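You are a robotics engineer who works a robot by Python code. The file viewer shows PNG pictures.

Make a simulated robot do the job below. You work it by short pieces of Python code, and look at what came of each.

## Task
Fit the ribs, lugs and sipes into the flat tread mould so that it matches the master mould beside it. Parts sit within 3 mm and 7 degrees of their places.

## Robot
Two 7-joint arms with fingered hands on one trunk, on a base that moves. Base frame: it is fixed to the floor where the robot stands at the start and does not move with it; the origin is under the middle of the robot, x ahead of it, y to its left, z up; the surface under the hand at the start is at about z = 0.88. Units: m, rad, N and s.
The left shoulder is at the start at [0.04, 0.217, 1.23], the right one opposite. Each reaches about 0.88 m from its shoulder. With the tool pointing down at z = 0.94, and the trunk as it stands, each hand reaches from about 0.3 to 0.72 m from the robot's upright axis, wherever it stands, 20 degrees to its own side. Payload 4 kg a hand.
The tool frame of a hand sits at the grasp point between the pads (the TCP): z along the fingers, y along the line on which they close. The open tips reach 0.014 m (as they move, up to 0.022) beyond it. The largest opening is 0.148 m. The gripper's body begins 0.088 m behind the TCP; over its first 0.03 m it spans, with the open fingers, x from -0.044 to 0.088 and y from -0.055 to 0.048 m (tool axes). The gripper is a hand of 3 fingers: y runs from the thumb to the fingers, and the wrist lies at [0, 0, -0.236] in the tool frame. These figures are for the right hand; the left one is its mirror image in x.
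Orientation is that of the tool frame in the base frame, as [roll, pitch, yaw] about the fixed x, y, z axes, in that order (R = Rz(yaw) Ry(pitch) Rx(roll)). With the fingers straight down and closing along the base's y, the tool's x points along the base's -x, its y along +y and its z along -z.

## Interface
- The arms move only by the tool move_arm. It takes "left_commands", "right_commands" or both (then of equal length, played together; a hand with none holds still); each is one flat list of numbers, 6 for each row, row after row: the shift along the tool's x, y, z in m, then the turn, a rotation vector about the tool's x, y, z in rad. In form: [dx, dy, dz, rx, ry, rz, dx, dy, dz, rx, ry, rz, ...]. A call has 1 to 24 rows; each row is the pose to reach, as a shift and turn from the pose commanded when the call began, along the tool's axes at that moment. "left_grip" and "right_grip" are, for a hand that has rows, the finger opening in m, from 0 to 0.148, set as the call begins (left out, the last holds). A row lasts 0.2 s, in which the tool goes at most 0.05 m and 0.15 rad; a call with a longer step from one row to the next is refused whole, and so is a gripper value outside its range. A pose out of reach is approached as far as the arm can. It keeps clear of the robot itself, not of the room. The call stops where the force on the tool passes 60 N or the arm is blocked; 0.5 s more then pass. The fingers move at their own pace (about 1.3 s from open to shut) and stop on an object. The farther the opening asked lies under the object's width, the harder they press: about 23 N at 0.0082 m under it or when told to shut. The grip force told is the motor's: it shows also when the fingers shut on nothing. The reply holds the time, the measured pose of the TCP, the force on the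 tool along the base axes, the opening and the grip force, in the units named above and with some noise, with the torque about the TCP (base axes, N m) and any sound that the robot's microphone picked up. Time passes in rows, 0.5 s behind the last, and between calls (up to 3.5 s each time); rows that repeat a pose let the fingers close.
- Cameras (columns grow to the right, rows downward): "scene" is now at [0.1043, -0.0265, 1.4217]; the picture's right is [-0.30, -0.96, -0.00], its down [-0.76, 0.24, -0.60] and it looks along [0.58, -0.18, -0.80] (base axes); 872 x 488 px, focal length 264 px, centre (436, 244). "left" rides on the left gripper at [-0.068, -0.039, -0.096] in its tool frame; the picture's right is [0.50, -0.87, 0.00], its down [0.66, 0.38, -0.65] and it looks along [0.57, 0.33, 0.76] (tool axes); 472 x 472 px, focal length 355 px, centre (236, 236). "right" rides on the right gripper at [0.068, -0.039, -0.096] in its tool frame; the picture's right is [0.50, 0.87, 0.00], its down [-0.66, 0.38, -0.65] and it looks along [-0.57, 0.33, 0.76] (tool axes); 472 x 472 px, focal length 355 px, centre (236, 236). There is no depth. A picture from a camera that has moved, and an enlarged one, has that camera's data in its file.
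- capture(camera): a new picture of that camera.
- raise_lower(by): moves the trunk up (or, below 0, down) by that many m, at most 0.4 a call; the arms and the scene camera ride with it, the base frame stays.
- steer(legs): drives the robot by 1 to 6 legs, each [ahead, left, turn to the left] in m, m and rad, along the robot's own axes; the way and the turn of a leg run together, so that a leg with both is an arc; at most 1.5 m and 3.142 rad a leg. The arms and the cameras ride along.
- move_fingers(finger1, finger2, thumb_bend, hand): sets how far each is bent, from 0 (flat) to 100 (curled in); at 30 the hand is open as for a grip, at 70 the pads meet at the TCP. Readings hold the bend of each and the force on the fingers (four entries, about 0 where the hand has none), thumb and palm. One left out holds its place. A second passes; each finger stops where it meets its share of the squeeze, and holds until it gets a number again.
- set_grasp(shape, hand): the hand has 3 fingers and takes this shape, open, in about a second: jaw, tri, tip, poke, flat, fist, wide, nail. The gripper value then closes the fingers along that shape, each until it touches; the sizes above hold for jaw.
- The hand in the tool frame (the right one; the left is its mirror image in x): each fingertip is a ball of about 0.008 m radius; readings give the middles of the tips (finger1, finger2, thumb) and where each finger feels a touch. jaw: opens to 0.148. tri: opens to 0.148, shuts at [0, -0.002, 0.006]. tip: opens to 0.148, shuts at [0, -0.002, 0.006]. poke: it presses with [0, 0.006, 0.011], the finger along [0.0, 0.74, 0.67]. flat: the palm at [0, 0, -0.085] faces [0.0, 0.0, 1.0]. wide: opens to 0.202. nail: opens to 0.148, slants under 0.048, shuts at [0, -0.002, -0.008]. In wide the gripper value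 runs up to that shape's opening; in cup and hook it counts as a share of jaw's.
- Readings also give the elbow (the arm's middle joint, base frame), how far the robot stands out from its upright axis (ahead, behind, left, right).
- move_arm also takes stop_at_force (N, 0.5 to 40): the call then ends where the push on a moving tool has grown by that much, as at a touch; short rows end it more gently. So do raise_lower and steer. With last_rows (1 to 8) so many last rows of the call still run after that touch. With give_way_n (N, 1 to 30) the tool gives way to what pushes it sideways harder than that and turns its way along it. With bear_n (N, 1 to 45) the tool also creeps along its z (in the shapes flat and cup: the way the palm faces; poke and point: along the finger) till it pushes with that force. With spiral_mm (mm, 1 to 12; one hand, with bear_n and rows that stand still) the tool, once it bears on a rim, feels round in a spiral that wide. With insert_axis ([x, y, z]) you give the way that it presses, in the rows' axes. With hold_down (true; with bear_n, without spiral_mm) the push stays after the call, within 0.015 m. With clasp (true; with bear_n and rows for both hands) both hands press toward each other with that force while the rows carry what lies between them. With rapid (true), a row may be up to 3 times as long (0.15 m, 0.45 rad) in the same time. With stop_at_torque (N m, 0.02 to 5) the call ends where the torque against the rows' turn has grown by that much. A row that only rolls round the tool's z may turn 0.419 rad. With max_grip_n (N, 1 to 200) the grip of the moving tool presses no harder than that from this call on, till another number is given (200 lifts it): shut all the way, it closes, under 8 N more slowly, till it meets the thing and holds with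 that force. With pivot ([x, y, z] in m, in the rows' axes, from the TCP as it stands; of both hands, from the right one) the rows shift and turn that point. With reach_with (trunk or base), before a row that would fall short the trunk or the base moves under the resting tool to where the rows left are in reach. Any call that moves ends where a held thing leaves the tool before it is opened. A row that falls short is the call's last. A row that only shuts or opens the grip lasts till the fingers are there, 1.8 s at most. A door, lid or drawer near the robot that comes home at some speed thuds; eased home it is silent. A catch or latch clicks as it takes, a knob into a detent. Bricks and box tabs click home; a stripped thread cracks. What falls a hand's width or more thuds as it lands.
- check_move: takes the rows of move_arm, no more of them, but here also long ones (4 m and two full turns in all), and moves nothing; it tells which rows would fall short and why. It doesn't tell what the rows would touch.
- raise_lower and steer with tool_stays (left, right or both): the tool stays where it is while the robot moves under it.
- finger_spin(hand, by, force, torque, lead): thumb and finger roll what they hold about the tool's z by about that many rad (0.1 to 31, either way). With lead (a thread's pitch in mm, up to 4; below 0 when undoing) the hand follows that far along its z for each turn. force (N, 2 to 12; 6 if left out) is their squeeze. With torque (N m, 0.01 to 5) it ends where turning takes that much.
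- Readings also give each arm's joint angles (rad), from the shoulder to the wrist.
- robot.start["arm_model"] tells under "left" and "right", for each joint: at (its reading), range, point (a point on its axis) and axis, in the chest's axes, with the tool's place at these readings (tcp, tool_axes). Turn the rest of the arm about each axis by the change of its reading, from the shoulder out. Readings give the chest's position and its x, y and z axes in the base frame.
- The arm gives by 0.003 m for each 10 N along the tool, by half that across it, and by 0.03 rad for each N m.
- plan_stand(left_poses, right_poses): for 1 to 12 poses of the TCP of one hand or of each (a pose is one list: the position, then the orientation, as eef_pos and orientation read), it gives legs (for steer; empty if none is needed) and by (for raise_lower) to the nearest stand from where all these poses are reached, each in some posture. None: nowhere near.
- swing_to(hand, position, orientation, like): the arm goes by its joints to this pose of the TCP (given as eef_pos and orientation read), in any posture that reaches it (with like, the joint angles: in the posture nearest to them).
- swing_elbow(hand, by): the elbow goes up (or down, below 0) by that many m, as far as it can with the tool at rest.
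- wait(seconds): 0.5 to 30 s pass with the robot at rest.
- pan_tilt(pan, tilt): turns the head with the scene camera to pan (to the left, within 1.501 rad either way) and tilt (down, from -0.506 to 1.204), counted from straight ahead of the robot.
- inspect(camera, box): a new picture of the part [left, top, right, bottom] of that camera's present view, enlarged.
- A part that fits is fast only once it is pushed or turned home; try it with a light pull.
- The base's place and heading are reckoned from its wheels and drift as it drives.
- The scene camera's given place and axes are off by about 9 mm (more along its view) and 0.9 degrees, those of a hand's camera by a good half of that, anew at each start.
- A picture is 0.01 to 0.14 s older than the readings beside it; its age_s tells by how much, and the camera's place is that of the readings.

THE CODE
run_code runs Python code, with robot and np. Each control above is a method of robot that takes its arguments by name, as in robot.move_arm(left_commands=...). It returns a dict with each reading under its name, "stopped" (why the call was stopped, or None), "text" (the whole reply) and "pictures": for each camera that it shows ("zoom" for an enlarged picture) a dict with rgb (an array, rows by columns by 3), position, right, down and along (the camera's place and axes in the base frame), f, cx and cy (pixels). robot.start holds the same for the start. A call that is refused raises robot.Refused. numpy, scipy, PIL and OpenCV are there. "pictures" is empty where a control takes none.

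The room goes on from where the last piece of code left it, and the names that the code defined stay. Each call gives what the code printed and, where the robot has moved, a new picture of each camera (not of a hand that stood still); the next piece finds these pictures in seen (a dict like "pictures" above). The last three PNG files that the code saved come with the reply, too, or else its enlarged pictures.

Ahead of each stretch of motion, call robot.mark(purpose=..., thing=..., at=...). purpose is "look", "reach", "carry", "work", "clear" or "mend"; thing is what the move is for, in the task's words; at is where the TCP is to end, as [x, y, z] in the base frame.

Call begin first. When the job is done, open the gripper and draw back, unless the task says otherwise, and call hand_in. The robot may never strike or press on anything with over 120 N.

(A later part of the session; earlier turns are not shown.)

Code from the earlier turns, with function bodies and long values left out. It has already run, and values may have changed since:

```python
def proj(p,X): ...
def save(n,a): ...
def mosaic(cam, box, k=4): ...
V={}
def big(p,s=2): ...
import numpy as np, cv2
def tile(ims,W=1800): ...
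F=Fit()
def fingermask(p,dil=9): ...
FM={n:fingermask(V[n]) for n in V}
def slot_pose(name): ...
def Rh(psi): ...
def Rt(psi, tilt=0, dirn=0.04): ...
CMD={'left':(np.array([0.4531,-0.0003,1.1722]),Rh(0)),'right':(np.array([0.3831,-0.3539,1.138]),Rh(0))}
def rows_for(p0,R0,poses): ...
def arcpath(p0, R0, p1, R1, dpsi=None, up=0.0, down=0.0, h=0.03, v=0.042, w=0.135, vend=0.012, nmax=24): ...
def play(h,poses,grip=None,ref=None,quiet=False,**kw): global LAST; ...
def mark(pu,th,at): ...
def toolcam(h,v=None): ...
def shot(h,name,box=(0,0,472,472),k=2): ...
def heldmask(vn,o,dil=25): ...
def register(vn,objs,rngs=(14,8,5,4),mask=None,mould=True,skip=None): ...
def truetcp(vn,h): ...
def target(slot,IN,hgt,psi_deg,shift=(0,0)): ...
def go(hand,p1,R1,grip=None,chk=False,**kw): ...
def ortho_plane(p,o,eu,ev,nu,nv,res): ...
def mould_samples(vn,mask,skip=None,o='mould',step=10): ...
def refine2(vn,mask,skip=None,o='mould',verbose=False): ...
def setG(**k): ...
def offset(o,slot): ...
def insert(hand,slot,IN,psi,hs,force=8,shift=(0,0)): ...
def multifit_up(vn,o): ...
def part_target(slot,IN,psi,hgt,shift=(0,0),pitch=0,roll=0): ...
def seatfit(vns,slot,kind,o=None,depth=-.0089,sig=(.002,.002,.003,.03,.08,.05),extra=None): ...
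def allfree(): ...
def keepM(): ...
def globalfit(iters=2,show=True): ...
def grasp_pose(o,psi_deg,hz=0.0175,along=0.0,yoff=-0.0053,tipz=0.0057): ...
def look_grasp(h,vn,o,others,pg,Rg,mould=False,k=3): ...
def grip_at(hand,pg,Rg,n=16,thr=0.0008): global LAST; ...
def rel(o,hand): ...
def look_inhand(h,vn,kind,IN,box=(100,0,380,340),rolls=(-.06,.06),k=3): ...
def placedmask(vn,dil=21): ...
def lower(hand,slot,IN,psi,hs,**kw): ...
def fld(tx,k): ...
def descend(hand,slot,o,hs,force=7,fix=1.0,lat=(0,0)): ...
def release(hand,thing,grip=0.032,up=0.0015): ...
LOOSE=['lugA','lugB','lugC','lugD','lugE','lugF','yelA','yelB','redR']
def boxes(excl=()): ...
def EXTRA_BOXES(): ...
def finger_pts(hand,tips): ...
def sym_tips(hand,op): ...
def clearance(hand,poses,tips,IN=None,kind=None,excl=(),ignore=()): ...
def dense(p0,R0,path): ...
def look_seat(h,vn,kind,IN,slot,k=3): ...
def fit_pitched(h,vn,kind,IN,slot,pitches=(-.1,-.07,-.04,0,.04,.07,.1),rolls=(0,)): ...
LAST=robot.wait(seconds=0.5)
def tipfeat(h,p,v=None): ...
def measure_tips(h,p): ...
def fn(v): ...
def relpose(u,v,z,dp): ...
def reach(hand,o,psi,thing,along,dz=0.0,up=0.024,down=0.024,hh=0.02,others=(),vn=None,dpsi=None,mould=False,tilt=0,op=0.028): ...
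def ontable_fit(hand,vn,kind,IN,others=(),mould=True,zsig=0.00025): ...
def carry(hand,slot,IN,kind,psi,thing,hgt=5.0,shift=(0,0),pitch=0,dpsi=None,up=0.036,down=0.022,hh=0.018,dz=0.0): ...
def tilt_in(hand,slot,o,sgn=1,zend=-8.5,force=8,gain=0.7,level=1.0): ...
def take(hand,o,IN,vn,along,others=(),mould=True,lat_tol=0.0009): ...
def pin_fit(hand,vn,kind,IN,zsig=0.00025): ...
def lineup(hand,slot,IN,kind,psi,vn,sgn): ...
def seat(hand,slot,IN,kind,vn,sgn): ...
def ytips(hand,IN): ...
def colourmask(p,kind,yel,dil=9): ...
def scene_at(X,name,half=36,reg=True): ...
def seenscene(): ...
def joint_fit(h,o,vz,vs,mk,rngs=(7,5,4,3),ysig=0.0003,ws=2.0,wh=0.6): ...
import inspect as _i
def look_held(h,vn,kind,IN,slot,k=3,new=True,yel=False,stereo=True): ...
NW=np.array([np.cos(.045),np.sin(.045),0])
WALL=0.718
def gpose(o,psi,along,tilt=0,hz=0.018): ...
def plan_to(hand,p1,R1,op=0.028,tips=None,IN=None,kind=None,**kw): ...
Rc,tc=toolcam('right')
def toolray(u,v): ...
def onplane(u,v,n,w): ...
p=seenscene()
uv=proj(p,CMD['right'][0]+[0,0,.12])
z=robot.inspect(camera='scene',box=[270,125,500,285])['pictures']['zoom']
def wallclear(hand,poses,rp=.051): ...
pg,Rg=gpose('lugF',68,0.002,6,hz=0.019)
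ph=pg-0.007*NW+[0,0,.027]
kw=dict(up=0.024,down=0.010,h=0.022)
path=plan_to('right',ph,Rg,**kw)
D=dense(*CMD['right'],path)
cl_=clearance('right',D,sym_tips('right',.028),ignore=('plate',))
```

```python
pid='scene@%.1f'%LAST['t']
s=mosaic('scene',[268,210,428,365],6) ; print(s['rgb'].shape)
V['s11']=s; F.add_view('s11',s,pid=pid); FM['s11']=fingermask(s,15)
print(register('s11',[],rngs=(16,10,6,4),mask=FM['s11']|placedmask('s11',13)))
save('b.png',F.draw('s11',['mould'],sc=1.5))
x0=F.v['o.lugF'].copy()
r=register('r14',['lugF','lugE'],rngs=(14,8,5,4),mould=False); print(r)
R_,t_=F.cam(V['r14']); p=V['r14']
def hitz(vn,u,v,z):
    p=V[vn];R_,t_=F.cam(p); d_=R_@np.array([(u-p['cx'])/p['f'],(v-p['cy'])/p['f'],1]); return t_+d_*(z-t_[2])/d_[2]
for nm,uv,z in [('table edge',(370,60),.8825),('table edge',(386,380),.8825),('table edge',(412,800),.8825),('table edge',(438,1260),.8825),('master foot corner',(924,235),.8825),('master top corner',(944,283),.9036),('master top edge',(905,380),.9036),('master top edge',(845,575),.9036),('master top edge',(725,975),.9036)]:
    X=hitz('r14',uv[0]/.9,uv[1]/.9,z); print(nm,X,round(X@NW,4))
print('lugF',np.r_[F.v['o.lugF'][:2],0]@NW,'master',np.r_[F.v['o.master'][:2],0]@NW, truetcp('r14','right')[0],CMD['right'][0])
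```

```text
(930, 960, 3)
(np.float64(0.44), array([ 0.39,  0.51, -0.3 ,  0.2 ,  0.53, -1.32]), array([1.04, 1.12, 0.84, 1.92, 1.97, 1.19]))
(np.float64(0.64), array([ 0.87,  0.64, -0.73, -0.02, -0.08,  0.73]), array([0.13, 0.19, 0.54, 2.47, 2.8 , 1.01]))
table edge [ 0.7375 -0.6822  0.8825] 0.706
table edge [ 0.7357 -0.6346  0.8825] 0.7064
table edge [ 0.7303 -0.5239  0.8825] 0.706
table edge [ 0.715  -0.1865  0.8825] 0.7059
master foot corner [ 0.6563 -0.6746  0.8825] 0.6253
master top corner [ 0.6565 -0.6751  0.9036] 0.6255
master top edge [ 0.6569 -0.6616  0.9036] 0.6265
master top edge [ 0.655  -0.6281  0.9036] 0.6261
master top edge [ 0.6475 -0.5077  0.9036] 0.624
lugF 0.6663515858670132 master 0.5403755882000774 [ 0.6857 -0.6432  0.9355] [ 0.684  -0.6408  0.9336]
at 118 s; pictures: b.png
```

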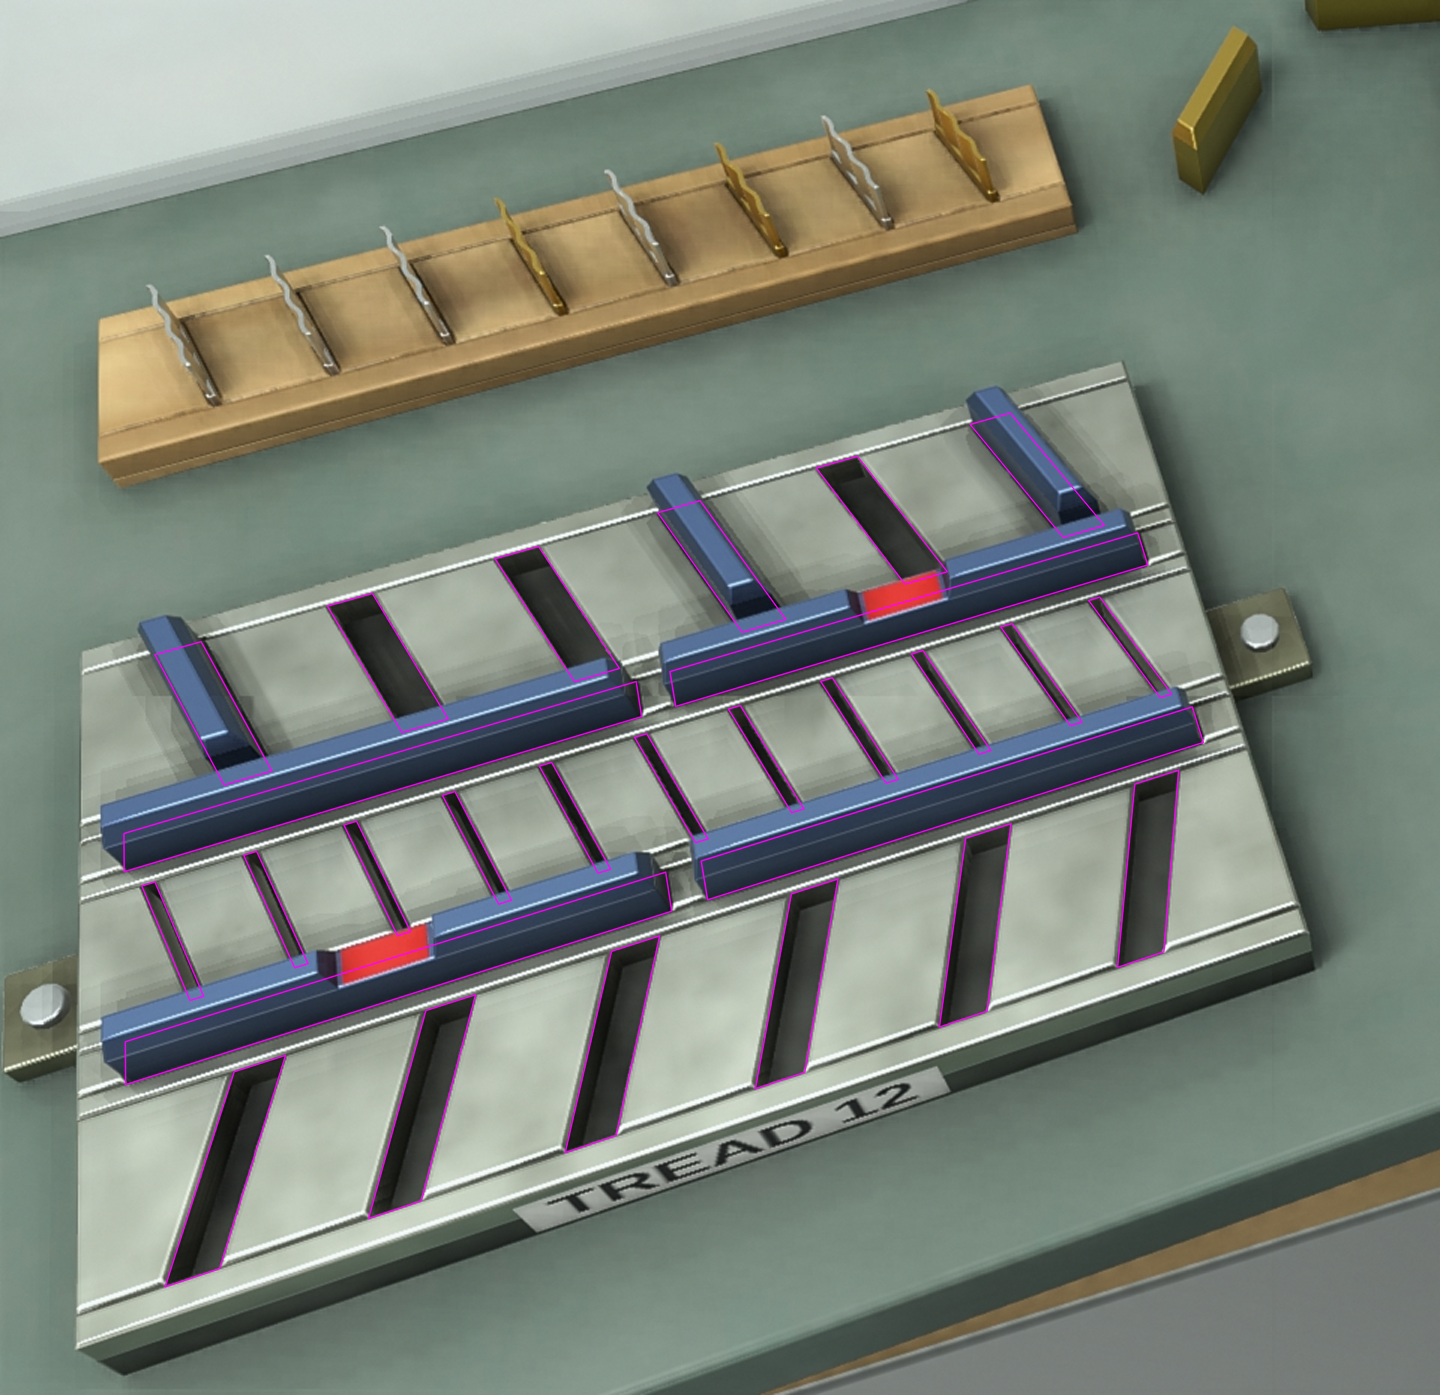

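```python
src=_i.getsource(boxes).replace('tm+[0.003,-0.006,0.004]','tm+[0.0007,0,0.0005]'); exec(src); BOXSRC=src
CMD['right']=truetcp('r14','right')
for tl in (5,6,7):
  for op in (0.024,0.028):
    pg,Rg=gpose('lugF',68,0.002,tl,hz=0.019); print(tl,op,wallclear('right',[(pg,Rg)],rp=.051-(0.028-op)*.2)[:2],clearance('right',[(pg,Rg)],sym_tips('right',op))[:3])
```

```text
5 0.024 (np.float64(1.8), 'thumb') [(('fingers', 'lugF'), 1.9, 0), (('fingers', 'master'), 2.1, 0), (('fingers', 'masterparts'), 2.3, 0)]
5 0.028 (np.float64(1.1), 'thumb') [(('fingers', 'masterparts'), 0.9, 0), (('fingers', 'master'), 1.2, 0), (('fingers', 'lugF'), 3.9, 0)]
6 0.024 (np.float64(2.7), 'thumb') [(('fingers', 'master'), 1.5, 0), (('fingers', 'lugF'), 1.9, 0), (('fingers', 'masterparts'), 2.1, 0)]
6 0.028 (np.float64(2.0), 'thumb') [(('fingers', 'master'), 0.6, 0), (('fingers', 'masterparts'), 0.6, 0), (('fingers', 'lugF'), 3.9, 0)]
7 0.024 (np.float64(3.7), 'thumb') [(('fingers', 'master'), 0.9, 0), (('fingers', 'lugF'), 1.8, 0), (('fingers', 'masterparts'), 1.9, 0)]
7 0.028 (np.float64(2.9), 'thumb') [(('fingers', 'master'), 0.1, 0), (('fingers', 'masterparts'), 0.4, 0), (('fingers', 'lugF'), 3.8, 0)]
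at 118 s; pictures: none, as the robot has not moved
```

```python
pg,Rg=gpose('lugF',68,0.002,6,hz=0.019)
poses=[(pg+[0,0,.023]-0.002*NW,Rg),(pg+[0,0,.016],Rg),(pg+[0,0,.008],Rg),(pg,Rg)]
print(clearance('right',dense(*CMD['right'],poses),sym_tips('right',.024)))
play('right',poses,grip=0.024,ref=CMD['right'],stop_at_force=4); CMD['right']=poses[-1]
IN=look_grasp('right','r15','lugF',['lugE'],pg,Rg)
save('a.png',F.draw('r15',['lugF','master','lugE'],sc=0.8))
```

```text
[(('fingers', 'master'), 1.5, 15), (('fingers', 'lugF'), 1.9, 13), (('fingers', 'masterparts'), 2.1, 13), (('fingers', 'lugE'), 119.9, 15)]
t 120.1 right p [ 0.6912 -0.6383  0.9052] psi 68.66 z-axis [0.1072 0.0045] F [-0.2, 0.1, -0.4] T [-0.02, 0.02, 0.01] w 0.0238 g 0.0 stop None
   >> right joints allow a turn about the tool's z of: [2.967, -3.142]
   err mm [ 0.22  2.14 -1.38] mrad [-0.2 -2.8  0.2] rows 4
reg (np.float64(0.84), array([ 0.15, -0.65,  0.56,  0.59,  0.46,  0.26])) score 0.72
   in tool: bottom centre mm [ 4.4  -3.61 24.75] turn mrad (x,y,z) [-98.7  42.5  -0. ]
   off target mm [-1.59 -0.11 -0.22]
at 120 s; pictures: scene, right, a.png
```

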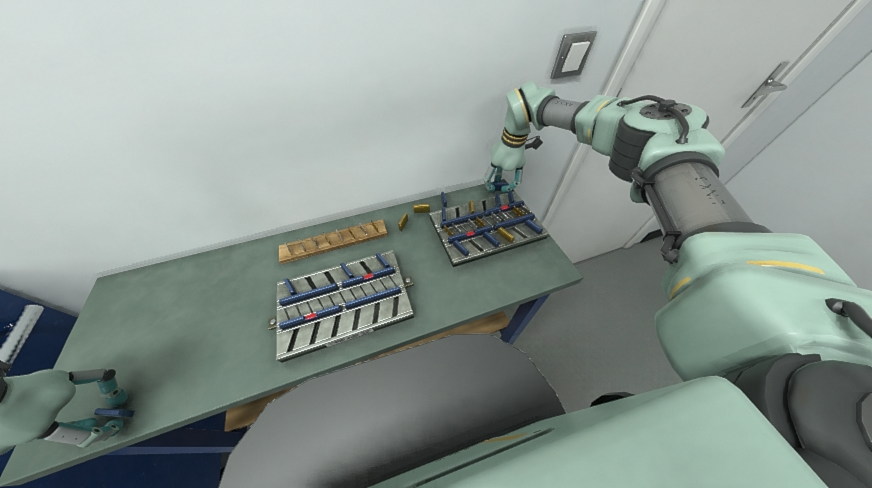

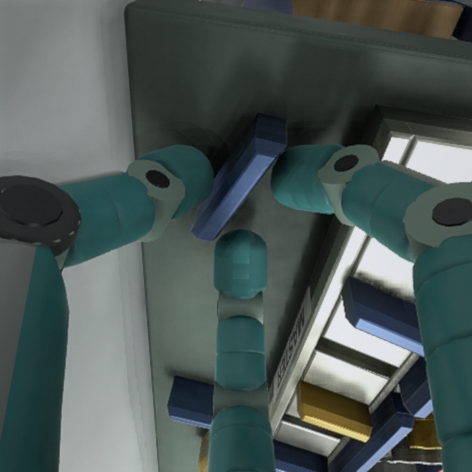

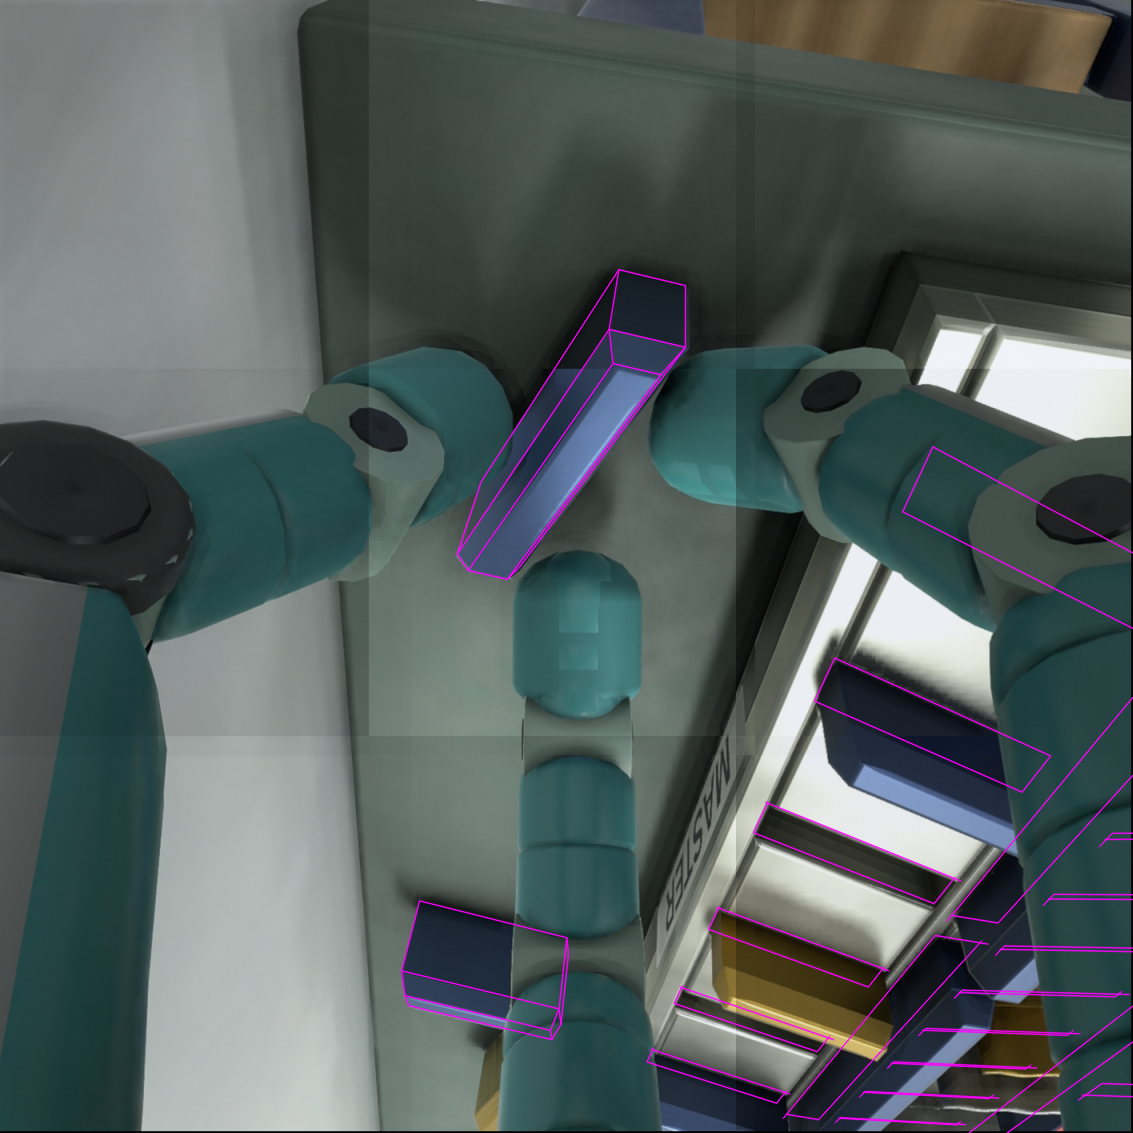

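```python
grip_at('right',*CMD['right']); LOOSE.remove('lugF')
IN=ontable_fit('right','r16','lug-',IN,others=['lugE'],mould=False,zsig=0.0005)
```

```text
t 122.1 right p [ 0.6914 -0.6381  0.905 ] psi 68.66 z-axis [0.1072 0.0045] F [-0.1, -0.4, -0.5] T [0.02, 0.04, 0.02] w 0.0102 g 16.3 stop None
   tips [[0.0049, 0.0058, 0.0039], [-0.0056, 0.0062, 0.0042], [0.0003, -0.0141, 0.006]] [0.1, 0.1, 0.1, 0.0, 15.4, 0.1]
   reg (np.float64(0.21), array([ 0.12,  0.59,  0.04,  0.1 , -0.14,  0.01]), array([0.49, 1.31, 0.71, 2.92, 2.93, 2.91]))
part (76, np.float64(0.6)) score 0.77 centre plane at tips: picture -4.28, tips -4.05
   in tool: bottom centre mm [ 3.49 -3.23 23.35] turn mrad (x,y,z) [-56.4   8.4  -1.5]
at 122 s; pictures: scene, right, 1154_zoom.png, 1155_zoom.png, 1156_zoom.png
```

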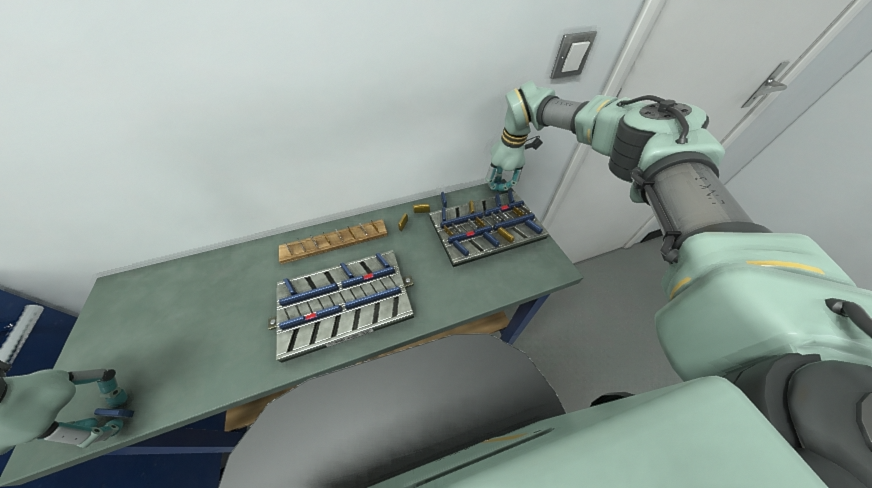

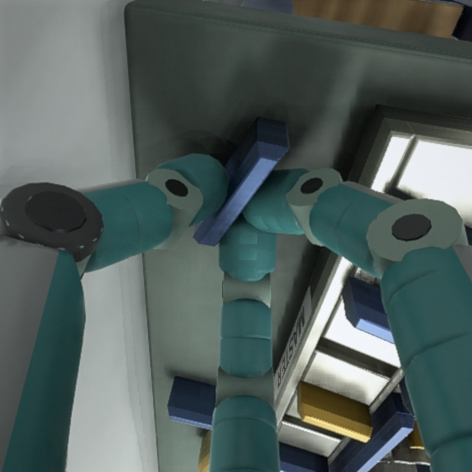

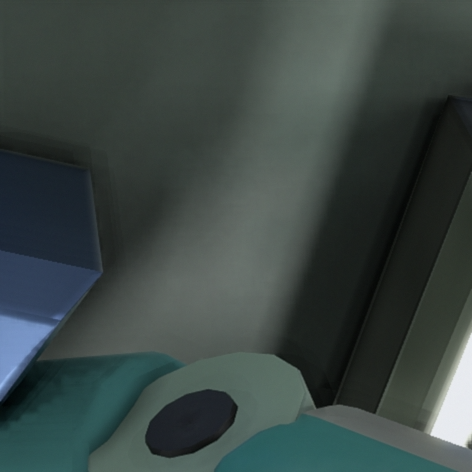

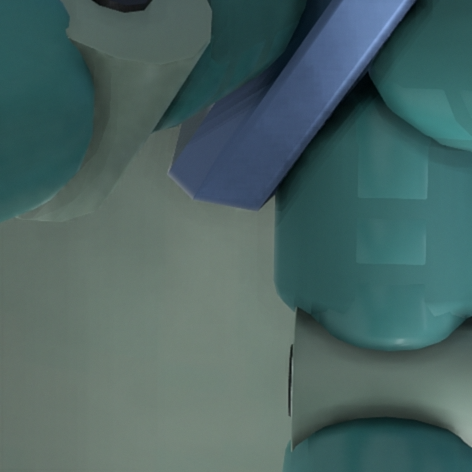

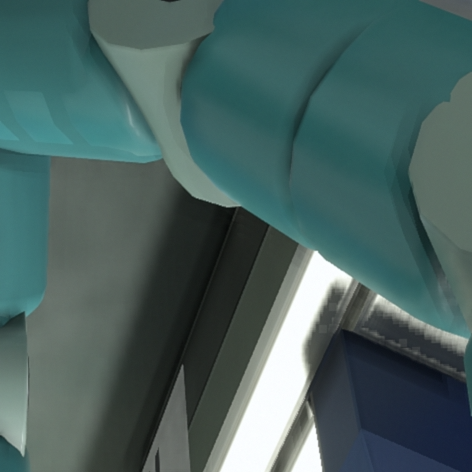

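```python
print(LAST['text'])
vs='r16s'; a=scene_at(F.pose('h_r16')[1]+[0,0,.015],vs,half=20,reg=False)
save('a.png',tile([F.draw('r16z',['h_r16'],sc=0.9),F.draw(vs,['h_r16','master'])]))
print(F.G())
```

```text
t: 122.1
left_eef_pos: [0.3599, 0.2151, 0.9046]
left_orientation: [-3.138, -0.004, -1.917]
left_wrist_force: [0.2, -0.3, 0.1]
left_mean force: [0.19, -0.05, -0.09]
left_wrist_torque: [-0.02, 0.01, 0.01]
left_width: 0.0285
left_grip_force: 0.0
left_shape: jaw
left_bend: [63.0, 63.0, 62.0]
left_finger forces: [0.0, 0.0, 0.0, 0.0, 0.1, 0.1]
left_fingertips: [[-0.0178, 0.0109, 0.0061], [0.0183, 0.0111, 0.0059], [0.0009, -0.0222, 0.005]]
left_joint angles: [1.311, 1.592, -1.632, 2.112, -2.183, 1.532, -0.25]
left_elbow: [0.1129, 0.3309, 1.2239]
right_eef_pos: [0.6914, -0.6381, 0.905]
right_orientation: [-3.043, 0.043, -1.939]
right_wrist_force: [-0.1, -0.4, -0.5]
right_mean force: [0.08, -0.02, 0.07]
right_wrist_torque: [0.02, 0.04, 0.02]
right_width: 0.0102
right_grip_force: 16.3
right_shape: jaw
right_bend: [71.0, 71.0, 66.0]
right_finger forces: [0.1, 0.1, 0.1, 0.0, 15.4, 0.1]
right_fingertips: [[0.0049, 0.0058, 0.0039], [-0.0056, 0.0062, 0.0042], [0.0003, -0.0141, 0.006]]
right_touch: [-, -, [0.0002, -0.0083, 0.0053]]
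right_joint angles: [1.506, 0.672, -1.787, 0.922, -1.895, 1.454, 0.197]
right_elbow: [0.3932, -0.6796, 1.2053]
right joints allow a turn about the tool's z of: [2.967, -3.142]
trunk travel left (down, up): [-0.4, 0.106]
robot x, y, heading: [0.0495, -0.2517, -0.0]
stands out: [0.697, 0.276, 0.649, 0.491]
chest position: [0.0546, -0.2527, 1.2287]
chest axes: [[1.0, -0.0026, -0.0039], [0.0026, 1.0, -0.0006], [0.0039, 0.0006, 1.0]]
head pan, tilt: [-0.3, 0.918]
{'rL': np.float64(0.11500125645002868), 'rw': np.float64(0.009136413603651385), 'h1': np.float64(0.01978828354510512), 'h2': np.float64(0.024933744977976437), 'd': np.float64(0.0017645089691857346), 'rde': np.float64(0.001836077798856991), 'lL': np.float64(0.043583608489518554), 'lw': np.float64(0.0091461290352808), 'lk': np.float64(0.3502119569383155), 'ld': np.float64(0.00178664058186713), 'lde': np.float64(0.0018841347911807925), 'rx': np.float64(0.026), 'ry': np.float64(0.062), 'sRL': np.float64(0.116), 'sRw': np.float64(0.01), 'lx': np.float64(0.057), 'lp': np.float64(0.04), 'lyF': np.float64(0.0), 'lyN': np.float64(0.0), 'sLL': np.float64(0.0445260222341947), 'sLw': np.float64(0.01), 'sp': np.float64(0.022), 'sy': np.float64(0.0), 'sk': np.float64(0.30388732257087475), 'sSL': np.float64(0.033470280032291334), 'sSw': np.float64(0.0027), 'c': np.float64(0.0008), 'cz': np.float64(0.001), 'zt': np.float64(0.8824501824503721)}
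at 122 s; pictures: a.png
```

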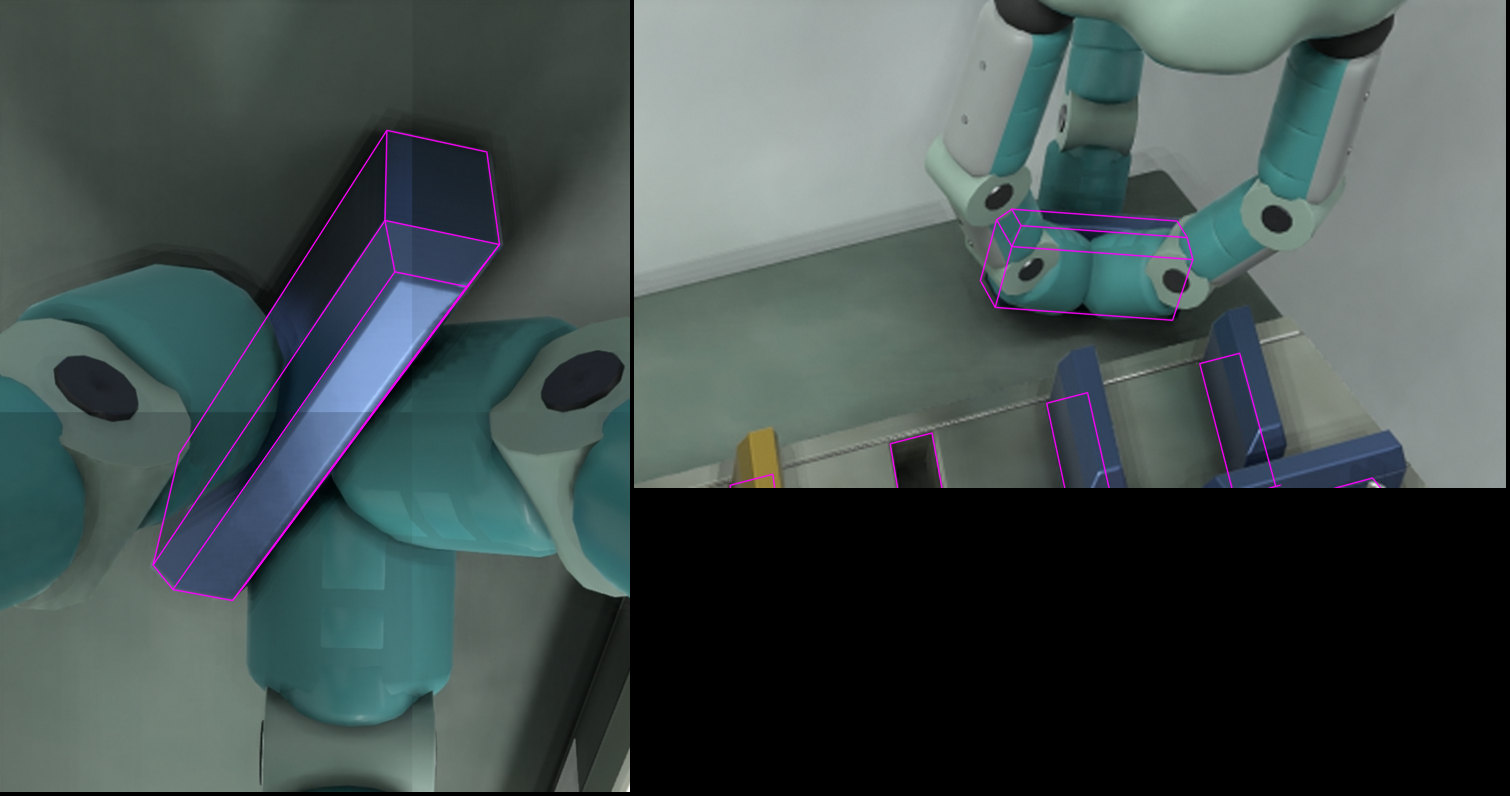

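```python
def carry(hand,slot,IN,kind,psi,thing,hgt=7.0,shift=(0,0),pitch=0,dpsi=None,up=0.036,down=0.022,hh=0.018,dz=0.0,dry=False,cmin=2.0):
    pT,RT_=part_target(slot,IN,psi,hgt,shift,pitch); kw=dict(up=up,down=down,h=hh,dpsi=dpsi)
    path=arcpath(*CMD[hand],pT,RT_,**kw); D=dense(*CMD[hand],path); cl_=clearance(hand,D[2:],LAST[hand+'_fingertips'],IN,kind); wc=wallclear(hand,D,rp=.048); print(len(path),cl_,'wall',wc)
    if dry: return path
    assert min(c[1] for c in cl_)>cmin and wc[0]>min(3,wallclear(hand,[CMD[hand]],rp=.048)[0]-0.5)
    mark('carry',thing,part_target(slot,IN,psi,-9)[0]); go(hand,pT+[0,0,dz],RT_,chk=True,**kw)
p_=carry('right','lugN6',IN,'lug-',163,'blue lug',hgt=7,shift=(0.3,0),pitch=-0.06,up=0.046,down=0.018,hh=0.012,dry=True)
print([np.round(p,3).tolist() for p,R in p_]); print(slot_pose('lugN6'))
pe=part_target('lugN6',IN,163,-8.5); print(clearance('right',[pe],LAST['right_fingertips']),clearance('right',[(pe[0]+[0,0,.0015],pe[1])],sym_tips('right',.028)))
```

```text
18 [(('part', 'ribNR'), 2.7, 68), (('part', 'plate'), 5.6, 69), (('fingers', 'masterparts'), 11.8, 0), (('part', 'masterparts'), 15.8, 18)] wall (np.float64(4.0), 'thumb', 0, 72)
[[0.692, -0.638, 0.922], [0.692, -0.638, 0.947], [0.686, -0.631, 0.955], [0.671, -0.611, 0.957], [0.65, -0.586, 0.959], [0.627, -0.556, 0.96], [0.602, -0.525, 0.96], [0.578, -0.494, 0.961], [0.553, -0.463, 0.961], [0.528, -0.432, 0.961], [0.503, -0.401, 0.961], [0.478, -0.37, 0.96], [0.454, -0.34, 0.959], [0.434, -0.314, 0.958], [0.417, -0.293, 0.956], [0.405, -0.278, 0.953], [0.403, -0.276, 0.944], [0.403, -0.276, 0.934]]
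(array([ 0.4086, -0.2724,  0.9036]), np.float64(-0.2917882550158727))
[(('fingers', 'plate'), 1.5, 0), (('fingers', 'ribNR'), 11.5, 0), (('fingers', 'ribFR'), 60.6, 0), (('fingers', 'lugF6'), 76.5, 0)] [(('fingers', 'plate'), 1.7, 0), (('fingers', 'ribNR'), 5.9, 0), (('fingers', 'ribFR'), 51.9, 0), (('fingers', 'lugF6'), 69.3, 0)]
at 122 s; pictures: none, as the robot has not moved
```

```python
carry('right','lugN6',IN,'lug-',163,'blue lug',hgt=7,shift=(-1.5,0),pitch=-0.06,up=0.046,down=0.018,hh=0.012)
IN=look_held('right','r17a','lug-',IN,'lugN6')
```

```text
18 [(('part', 'ribNR'), 4.4, 68), (('part', 'plate'), 5.6, 69), (('fingers', 'masterparts'), 11.8, 0), (('part', 'masterparts'), 15.8, 18)] wall (np.float64(4.0), 'thumb', 0, 72)
t 126.3 right p [ 0.3991 -0.2768  0.9338] psi 163.55 z-axis [0.0629 0.0434] F [-0.2, -0.6, -0.8] T [-0.02, 0.01, 0.01] w 0.0102 g 15.8 stop None
   >> right joints allow a turn about the tool's z of: [3.316, -3.665]
   err mm [-2.28 -1.8   0.24] mrad [4.  2.5 3.2] rows 18
   as before in hand [-3.44 -1.71  7.65] [  3.9 -56.5   5.1]
   hand only [-3.33 -1.33  8.09] [  9.  -58.1  -3.7]
   scene pts (18, 0.25, 0.38) scene reg (77, 0.43, 0.78)
reg (96, 0.92, 1.46) [ 0.09  0.18  0.04 -0.51 -0.69  2.31] part 0.6 (0.705, (104, np.float64(0.37))) y (np.float64(-4.52), np.float64(-4.05))
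   in tool: bottom centre mm [ 3.57 -3.62 23.02] turn mrad (x,y,z) [-49.1   8.    8.5]
   part in slot frame mm, mrad [-3.38 -1.34  8.01] [ 11.4 -55.7  -4.6]
   true - cmd mm [-2.28 -1.21  0.65] mrad [4.6 2.3 5.3]
at 126 s; pictures: scene, right, a.png
```

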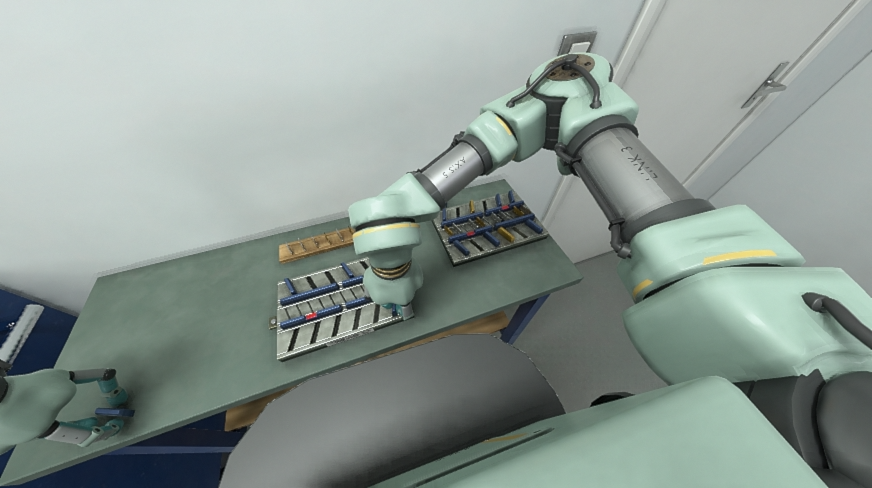

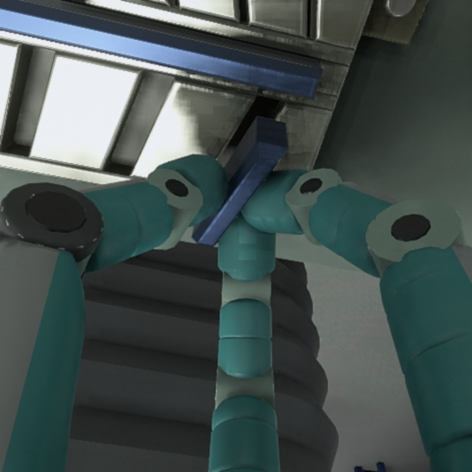

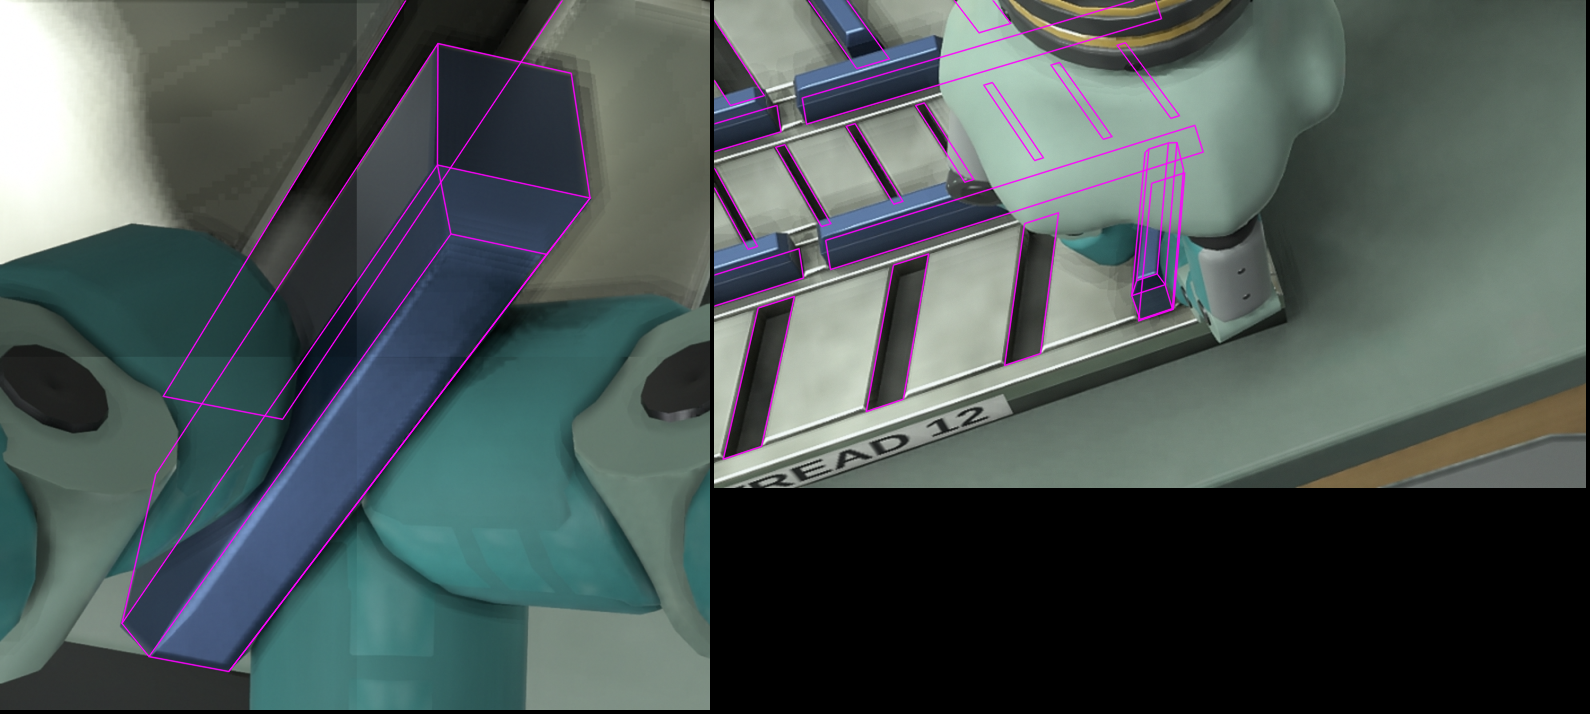

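```python
lower('right','lugN6',IN,163,[(5.5,(0.3,0),-0.06),(3.0,(0.9,0),-0.06)])
IN=look_held('right','r17b','lug-',IN,'lugN6')
```

```text
t 127.1 right p [ 0.4038 -0.2771  0.929 ] psi 163.88 z-axis [0.066  0.0303] F [0.0, 1.0, -0.7] T [0.03, 0.03, -0.02] w 0.0102 g 16.0 stop None
   >> right joints allow a turn about the tool's z of: [3.316, -3.665]
   err mm [ 0.22 -1.19 -0.24] mrad [-1.8 -2.4 -0.9] rows 2
   as before in hand [ 1.56 -1.66  4.  ] [  0.4 -62.6   0.1]
   hand only [ 1.66 -1.64  4.11] [  1.1 -63.9  -3.4]
   scene pts (11, 0.8, 1.18) scene reg (76, 0.48, 0.66)
reg (61, 0.63, 1.07) [ 0.3  -0.59  0.55  1.15 -0.15  1.31] part 0.82 (0.779, (98, np.float64(0.41))) y (np.float64(-4.45), np.float64(-4.05))
   in tool: bottom centre mm [ 3.24 -3.53 23.34] turn mrad (x,y,z) [-49.2   0.6  12.3]
   part in slot frame mm, mrad [ 1.25 -1.74  3.66] [  0.4 -55.1  -3.6]
   true - cmd mm [ 0.09 -1.78  0.98] mrad [-0.3 -2.6  0.1]
at 127 s; pictures: scene, right, a.png
```

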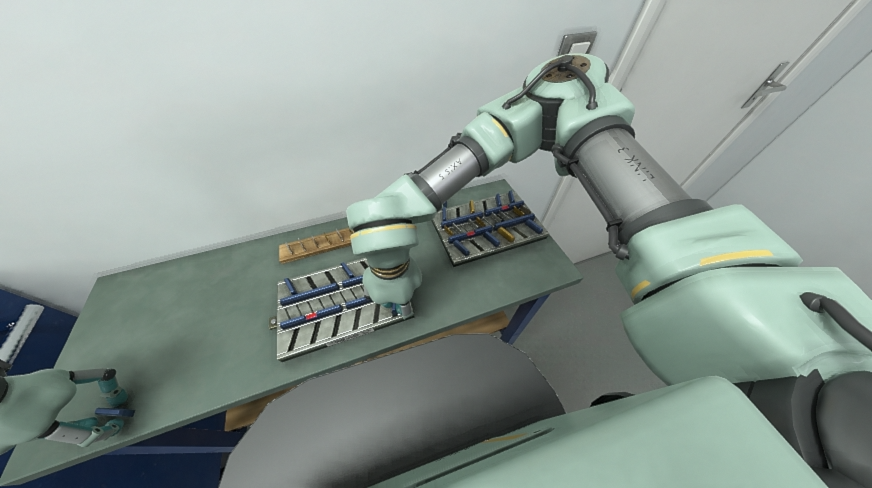

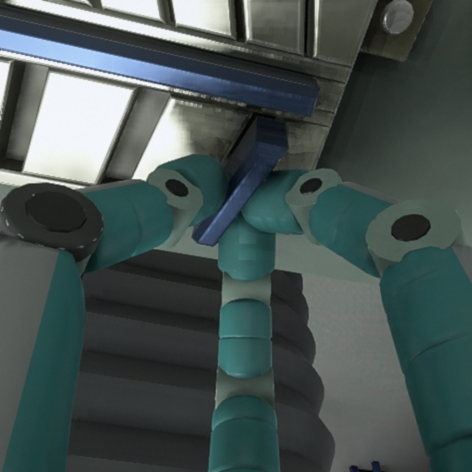

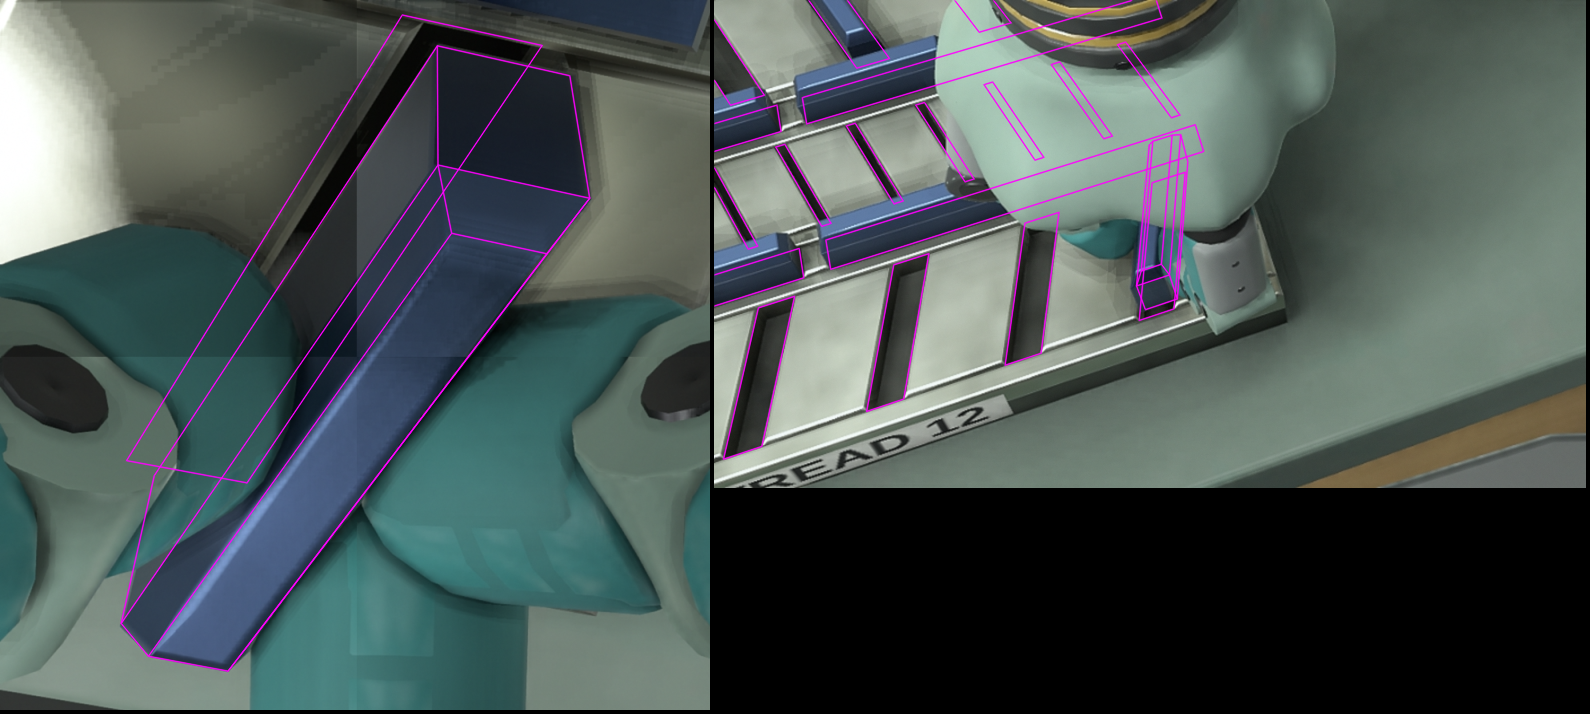

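```python
save('a.png',F.draw('r17b',['h_r17b','mould'],[0,0,1300,620],1.3))
im1=F.draw('r17bs',['h_r17b','mould'],[280,190,500,380],4); im2=F.draw('r17bs',[],[280,190,500,380],4)
save('b.png',tile([im1,im2]))
print([ (m['v'],m['o'],len(m.get('X',m.get('p',[])))) for m in F.M if m['v'].startswith('r17b')]); print(F.M[-1].keys())
```

```text
[('r17b', 'mould', 0), ('r17bs', 'mould', 0), ('r17bs', 'h_r17b', 0), ('r17bz', 'h_r17b', 0)]
dict_keys(['v', 'o', 'ei', 'al', 'q', 'n', 'w'])
at 127 s; pictures: a.png, b.png
```

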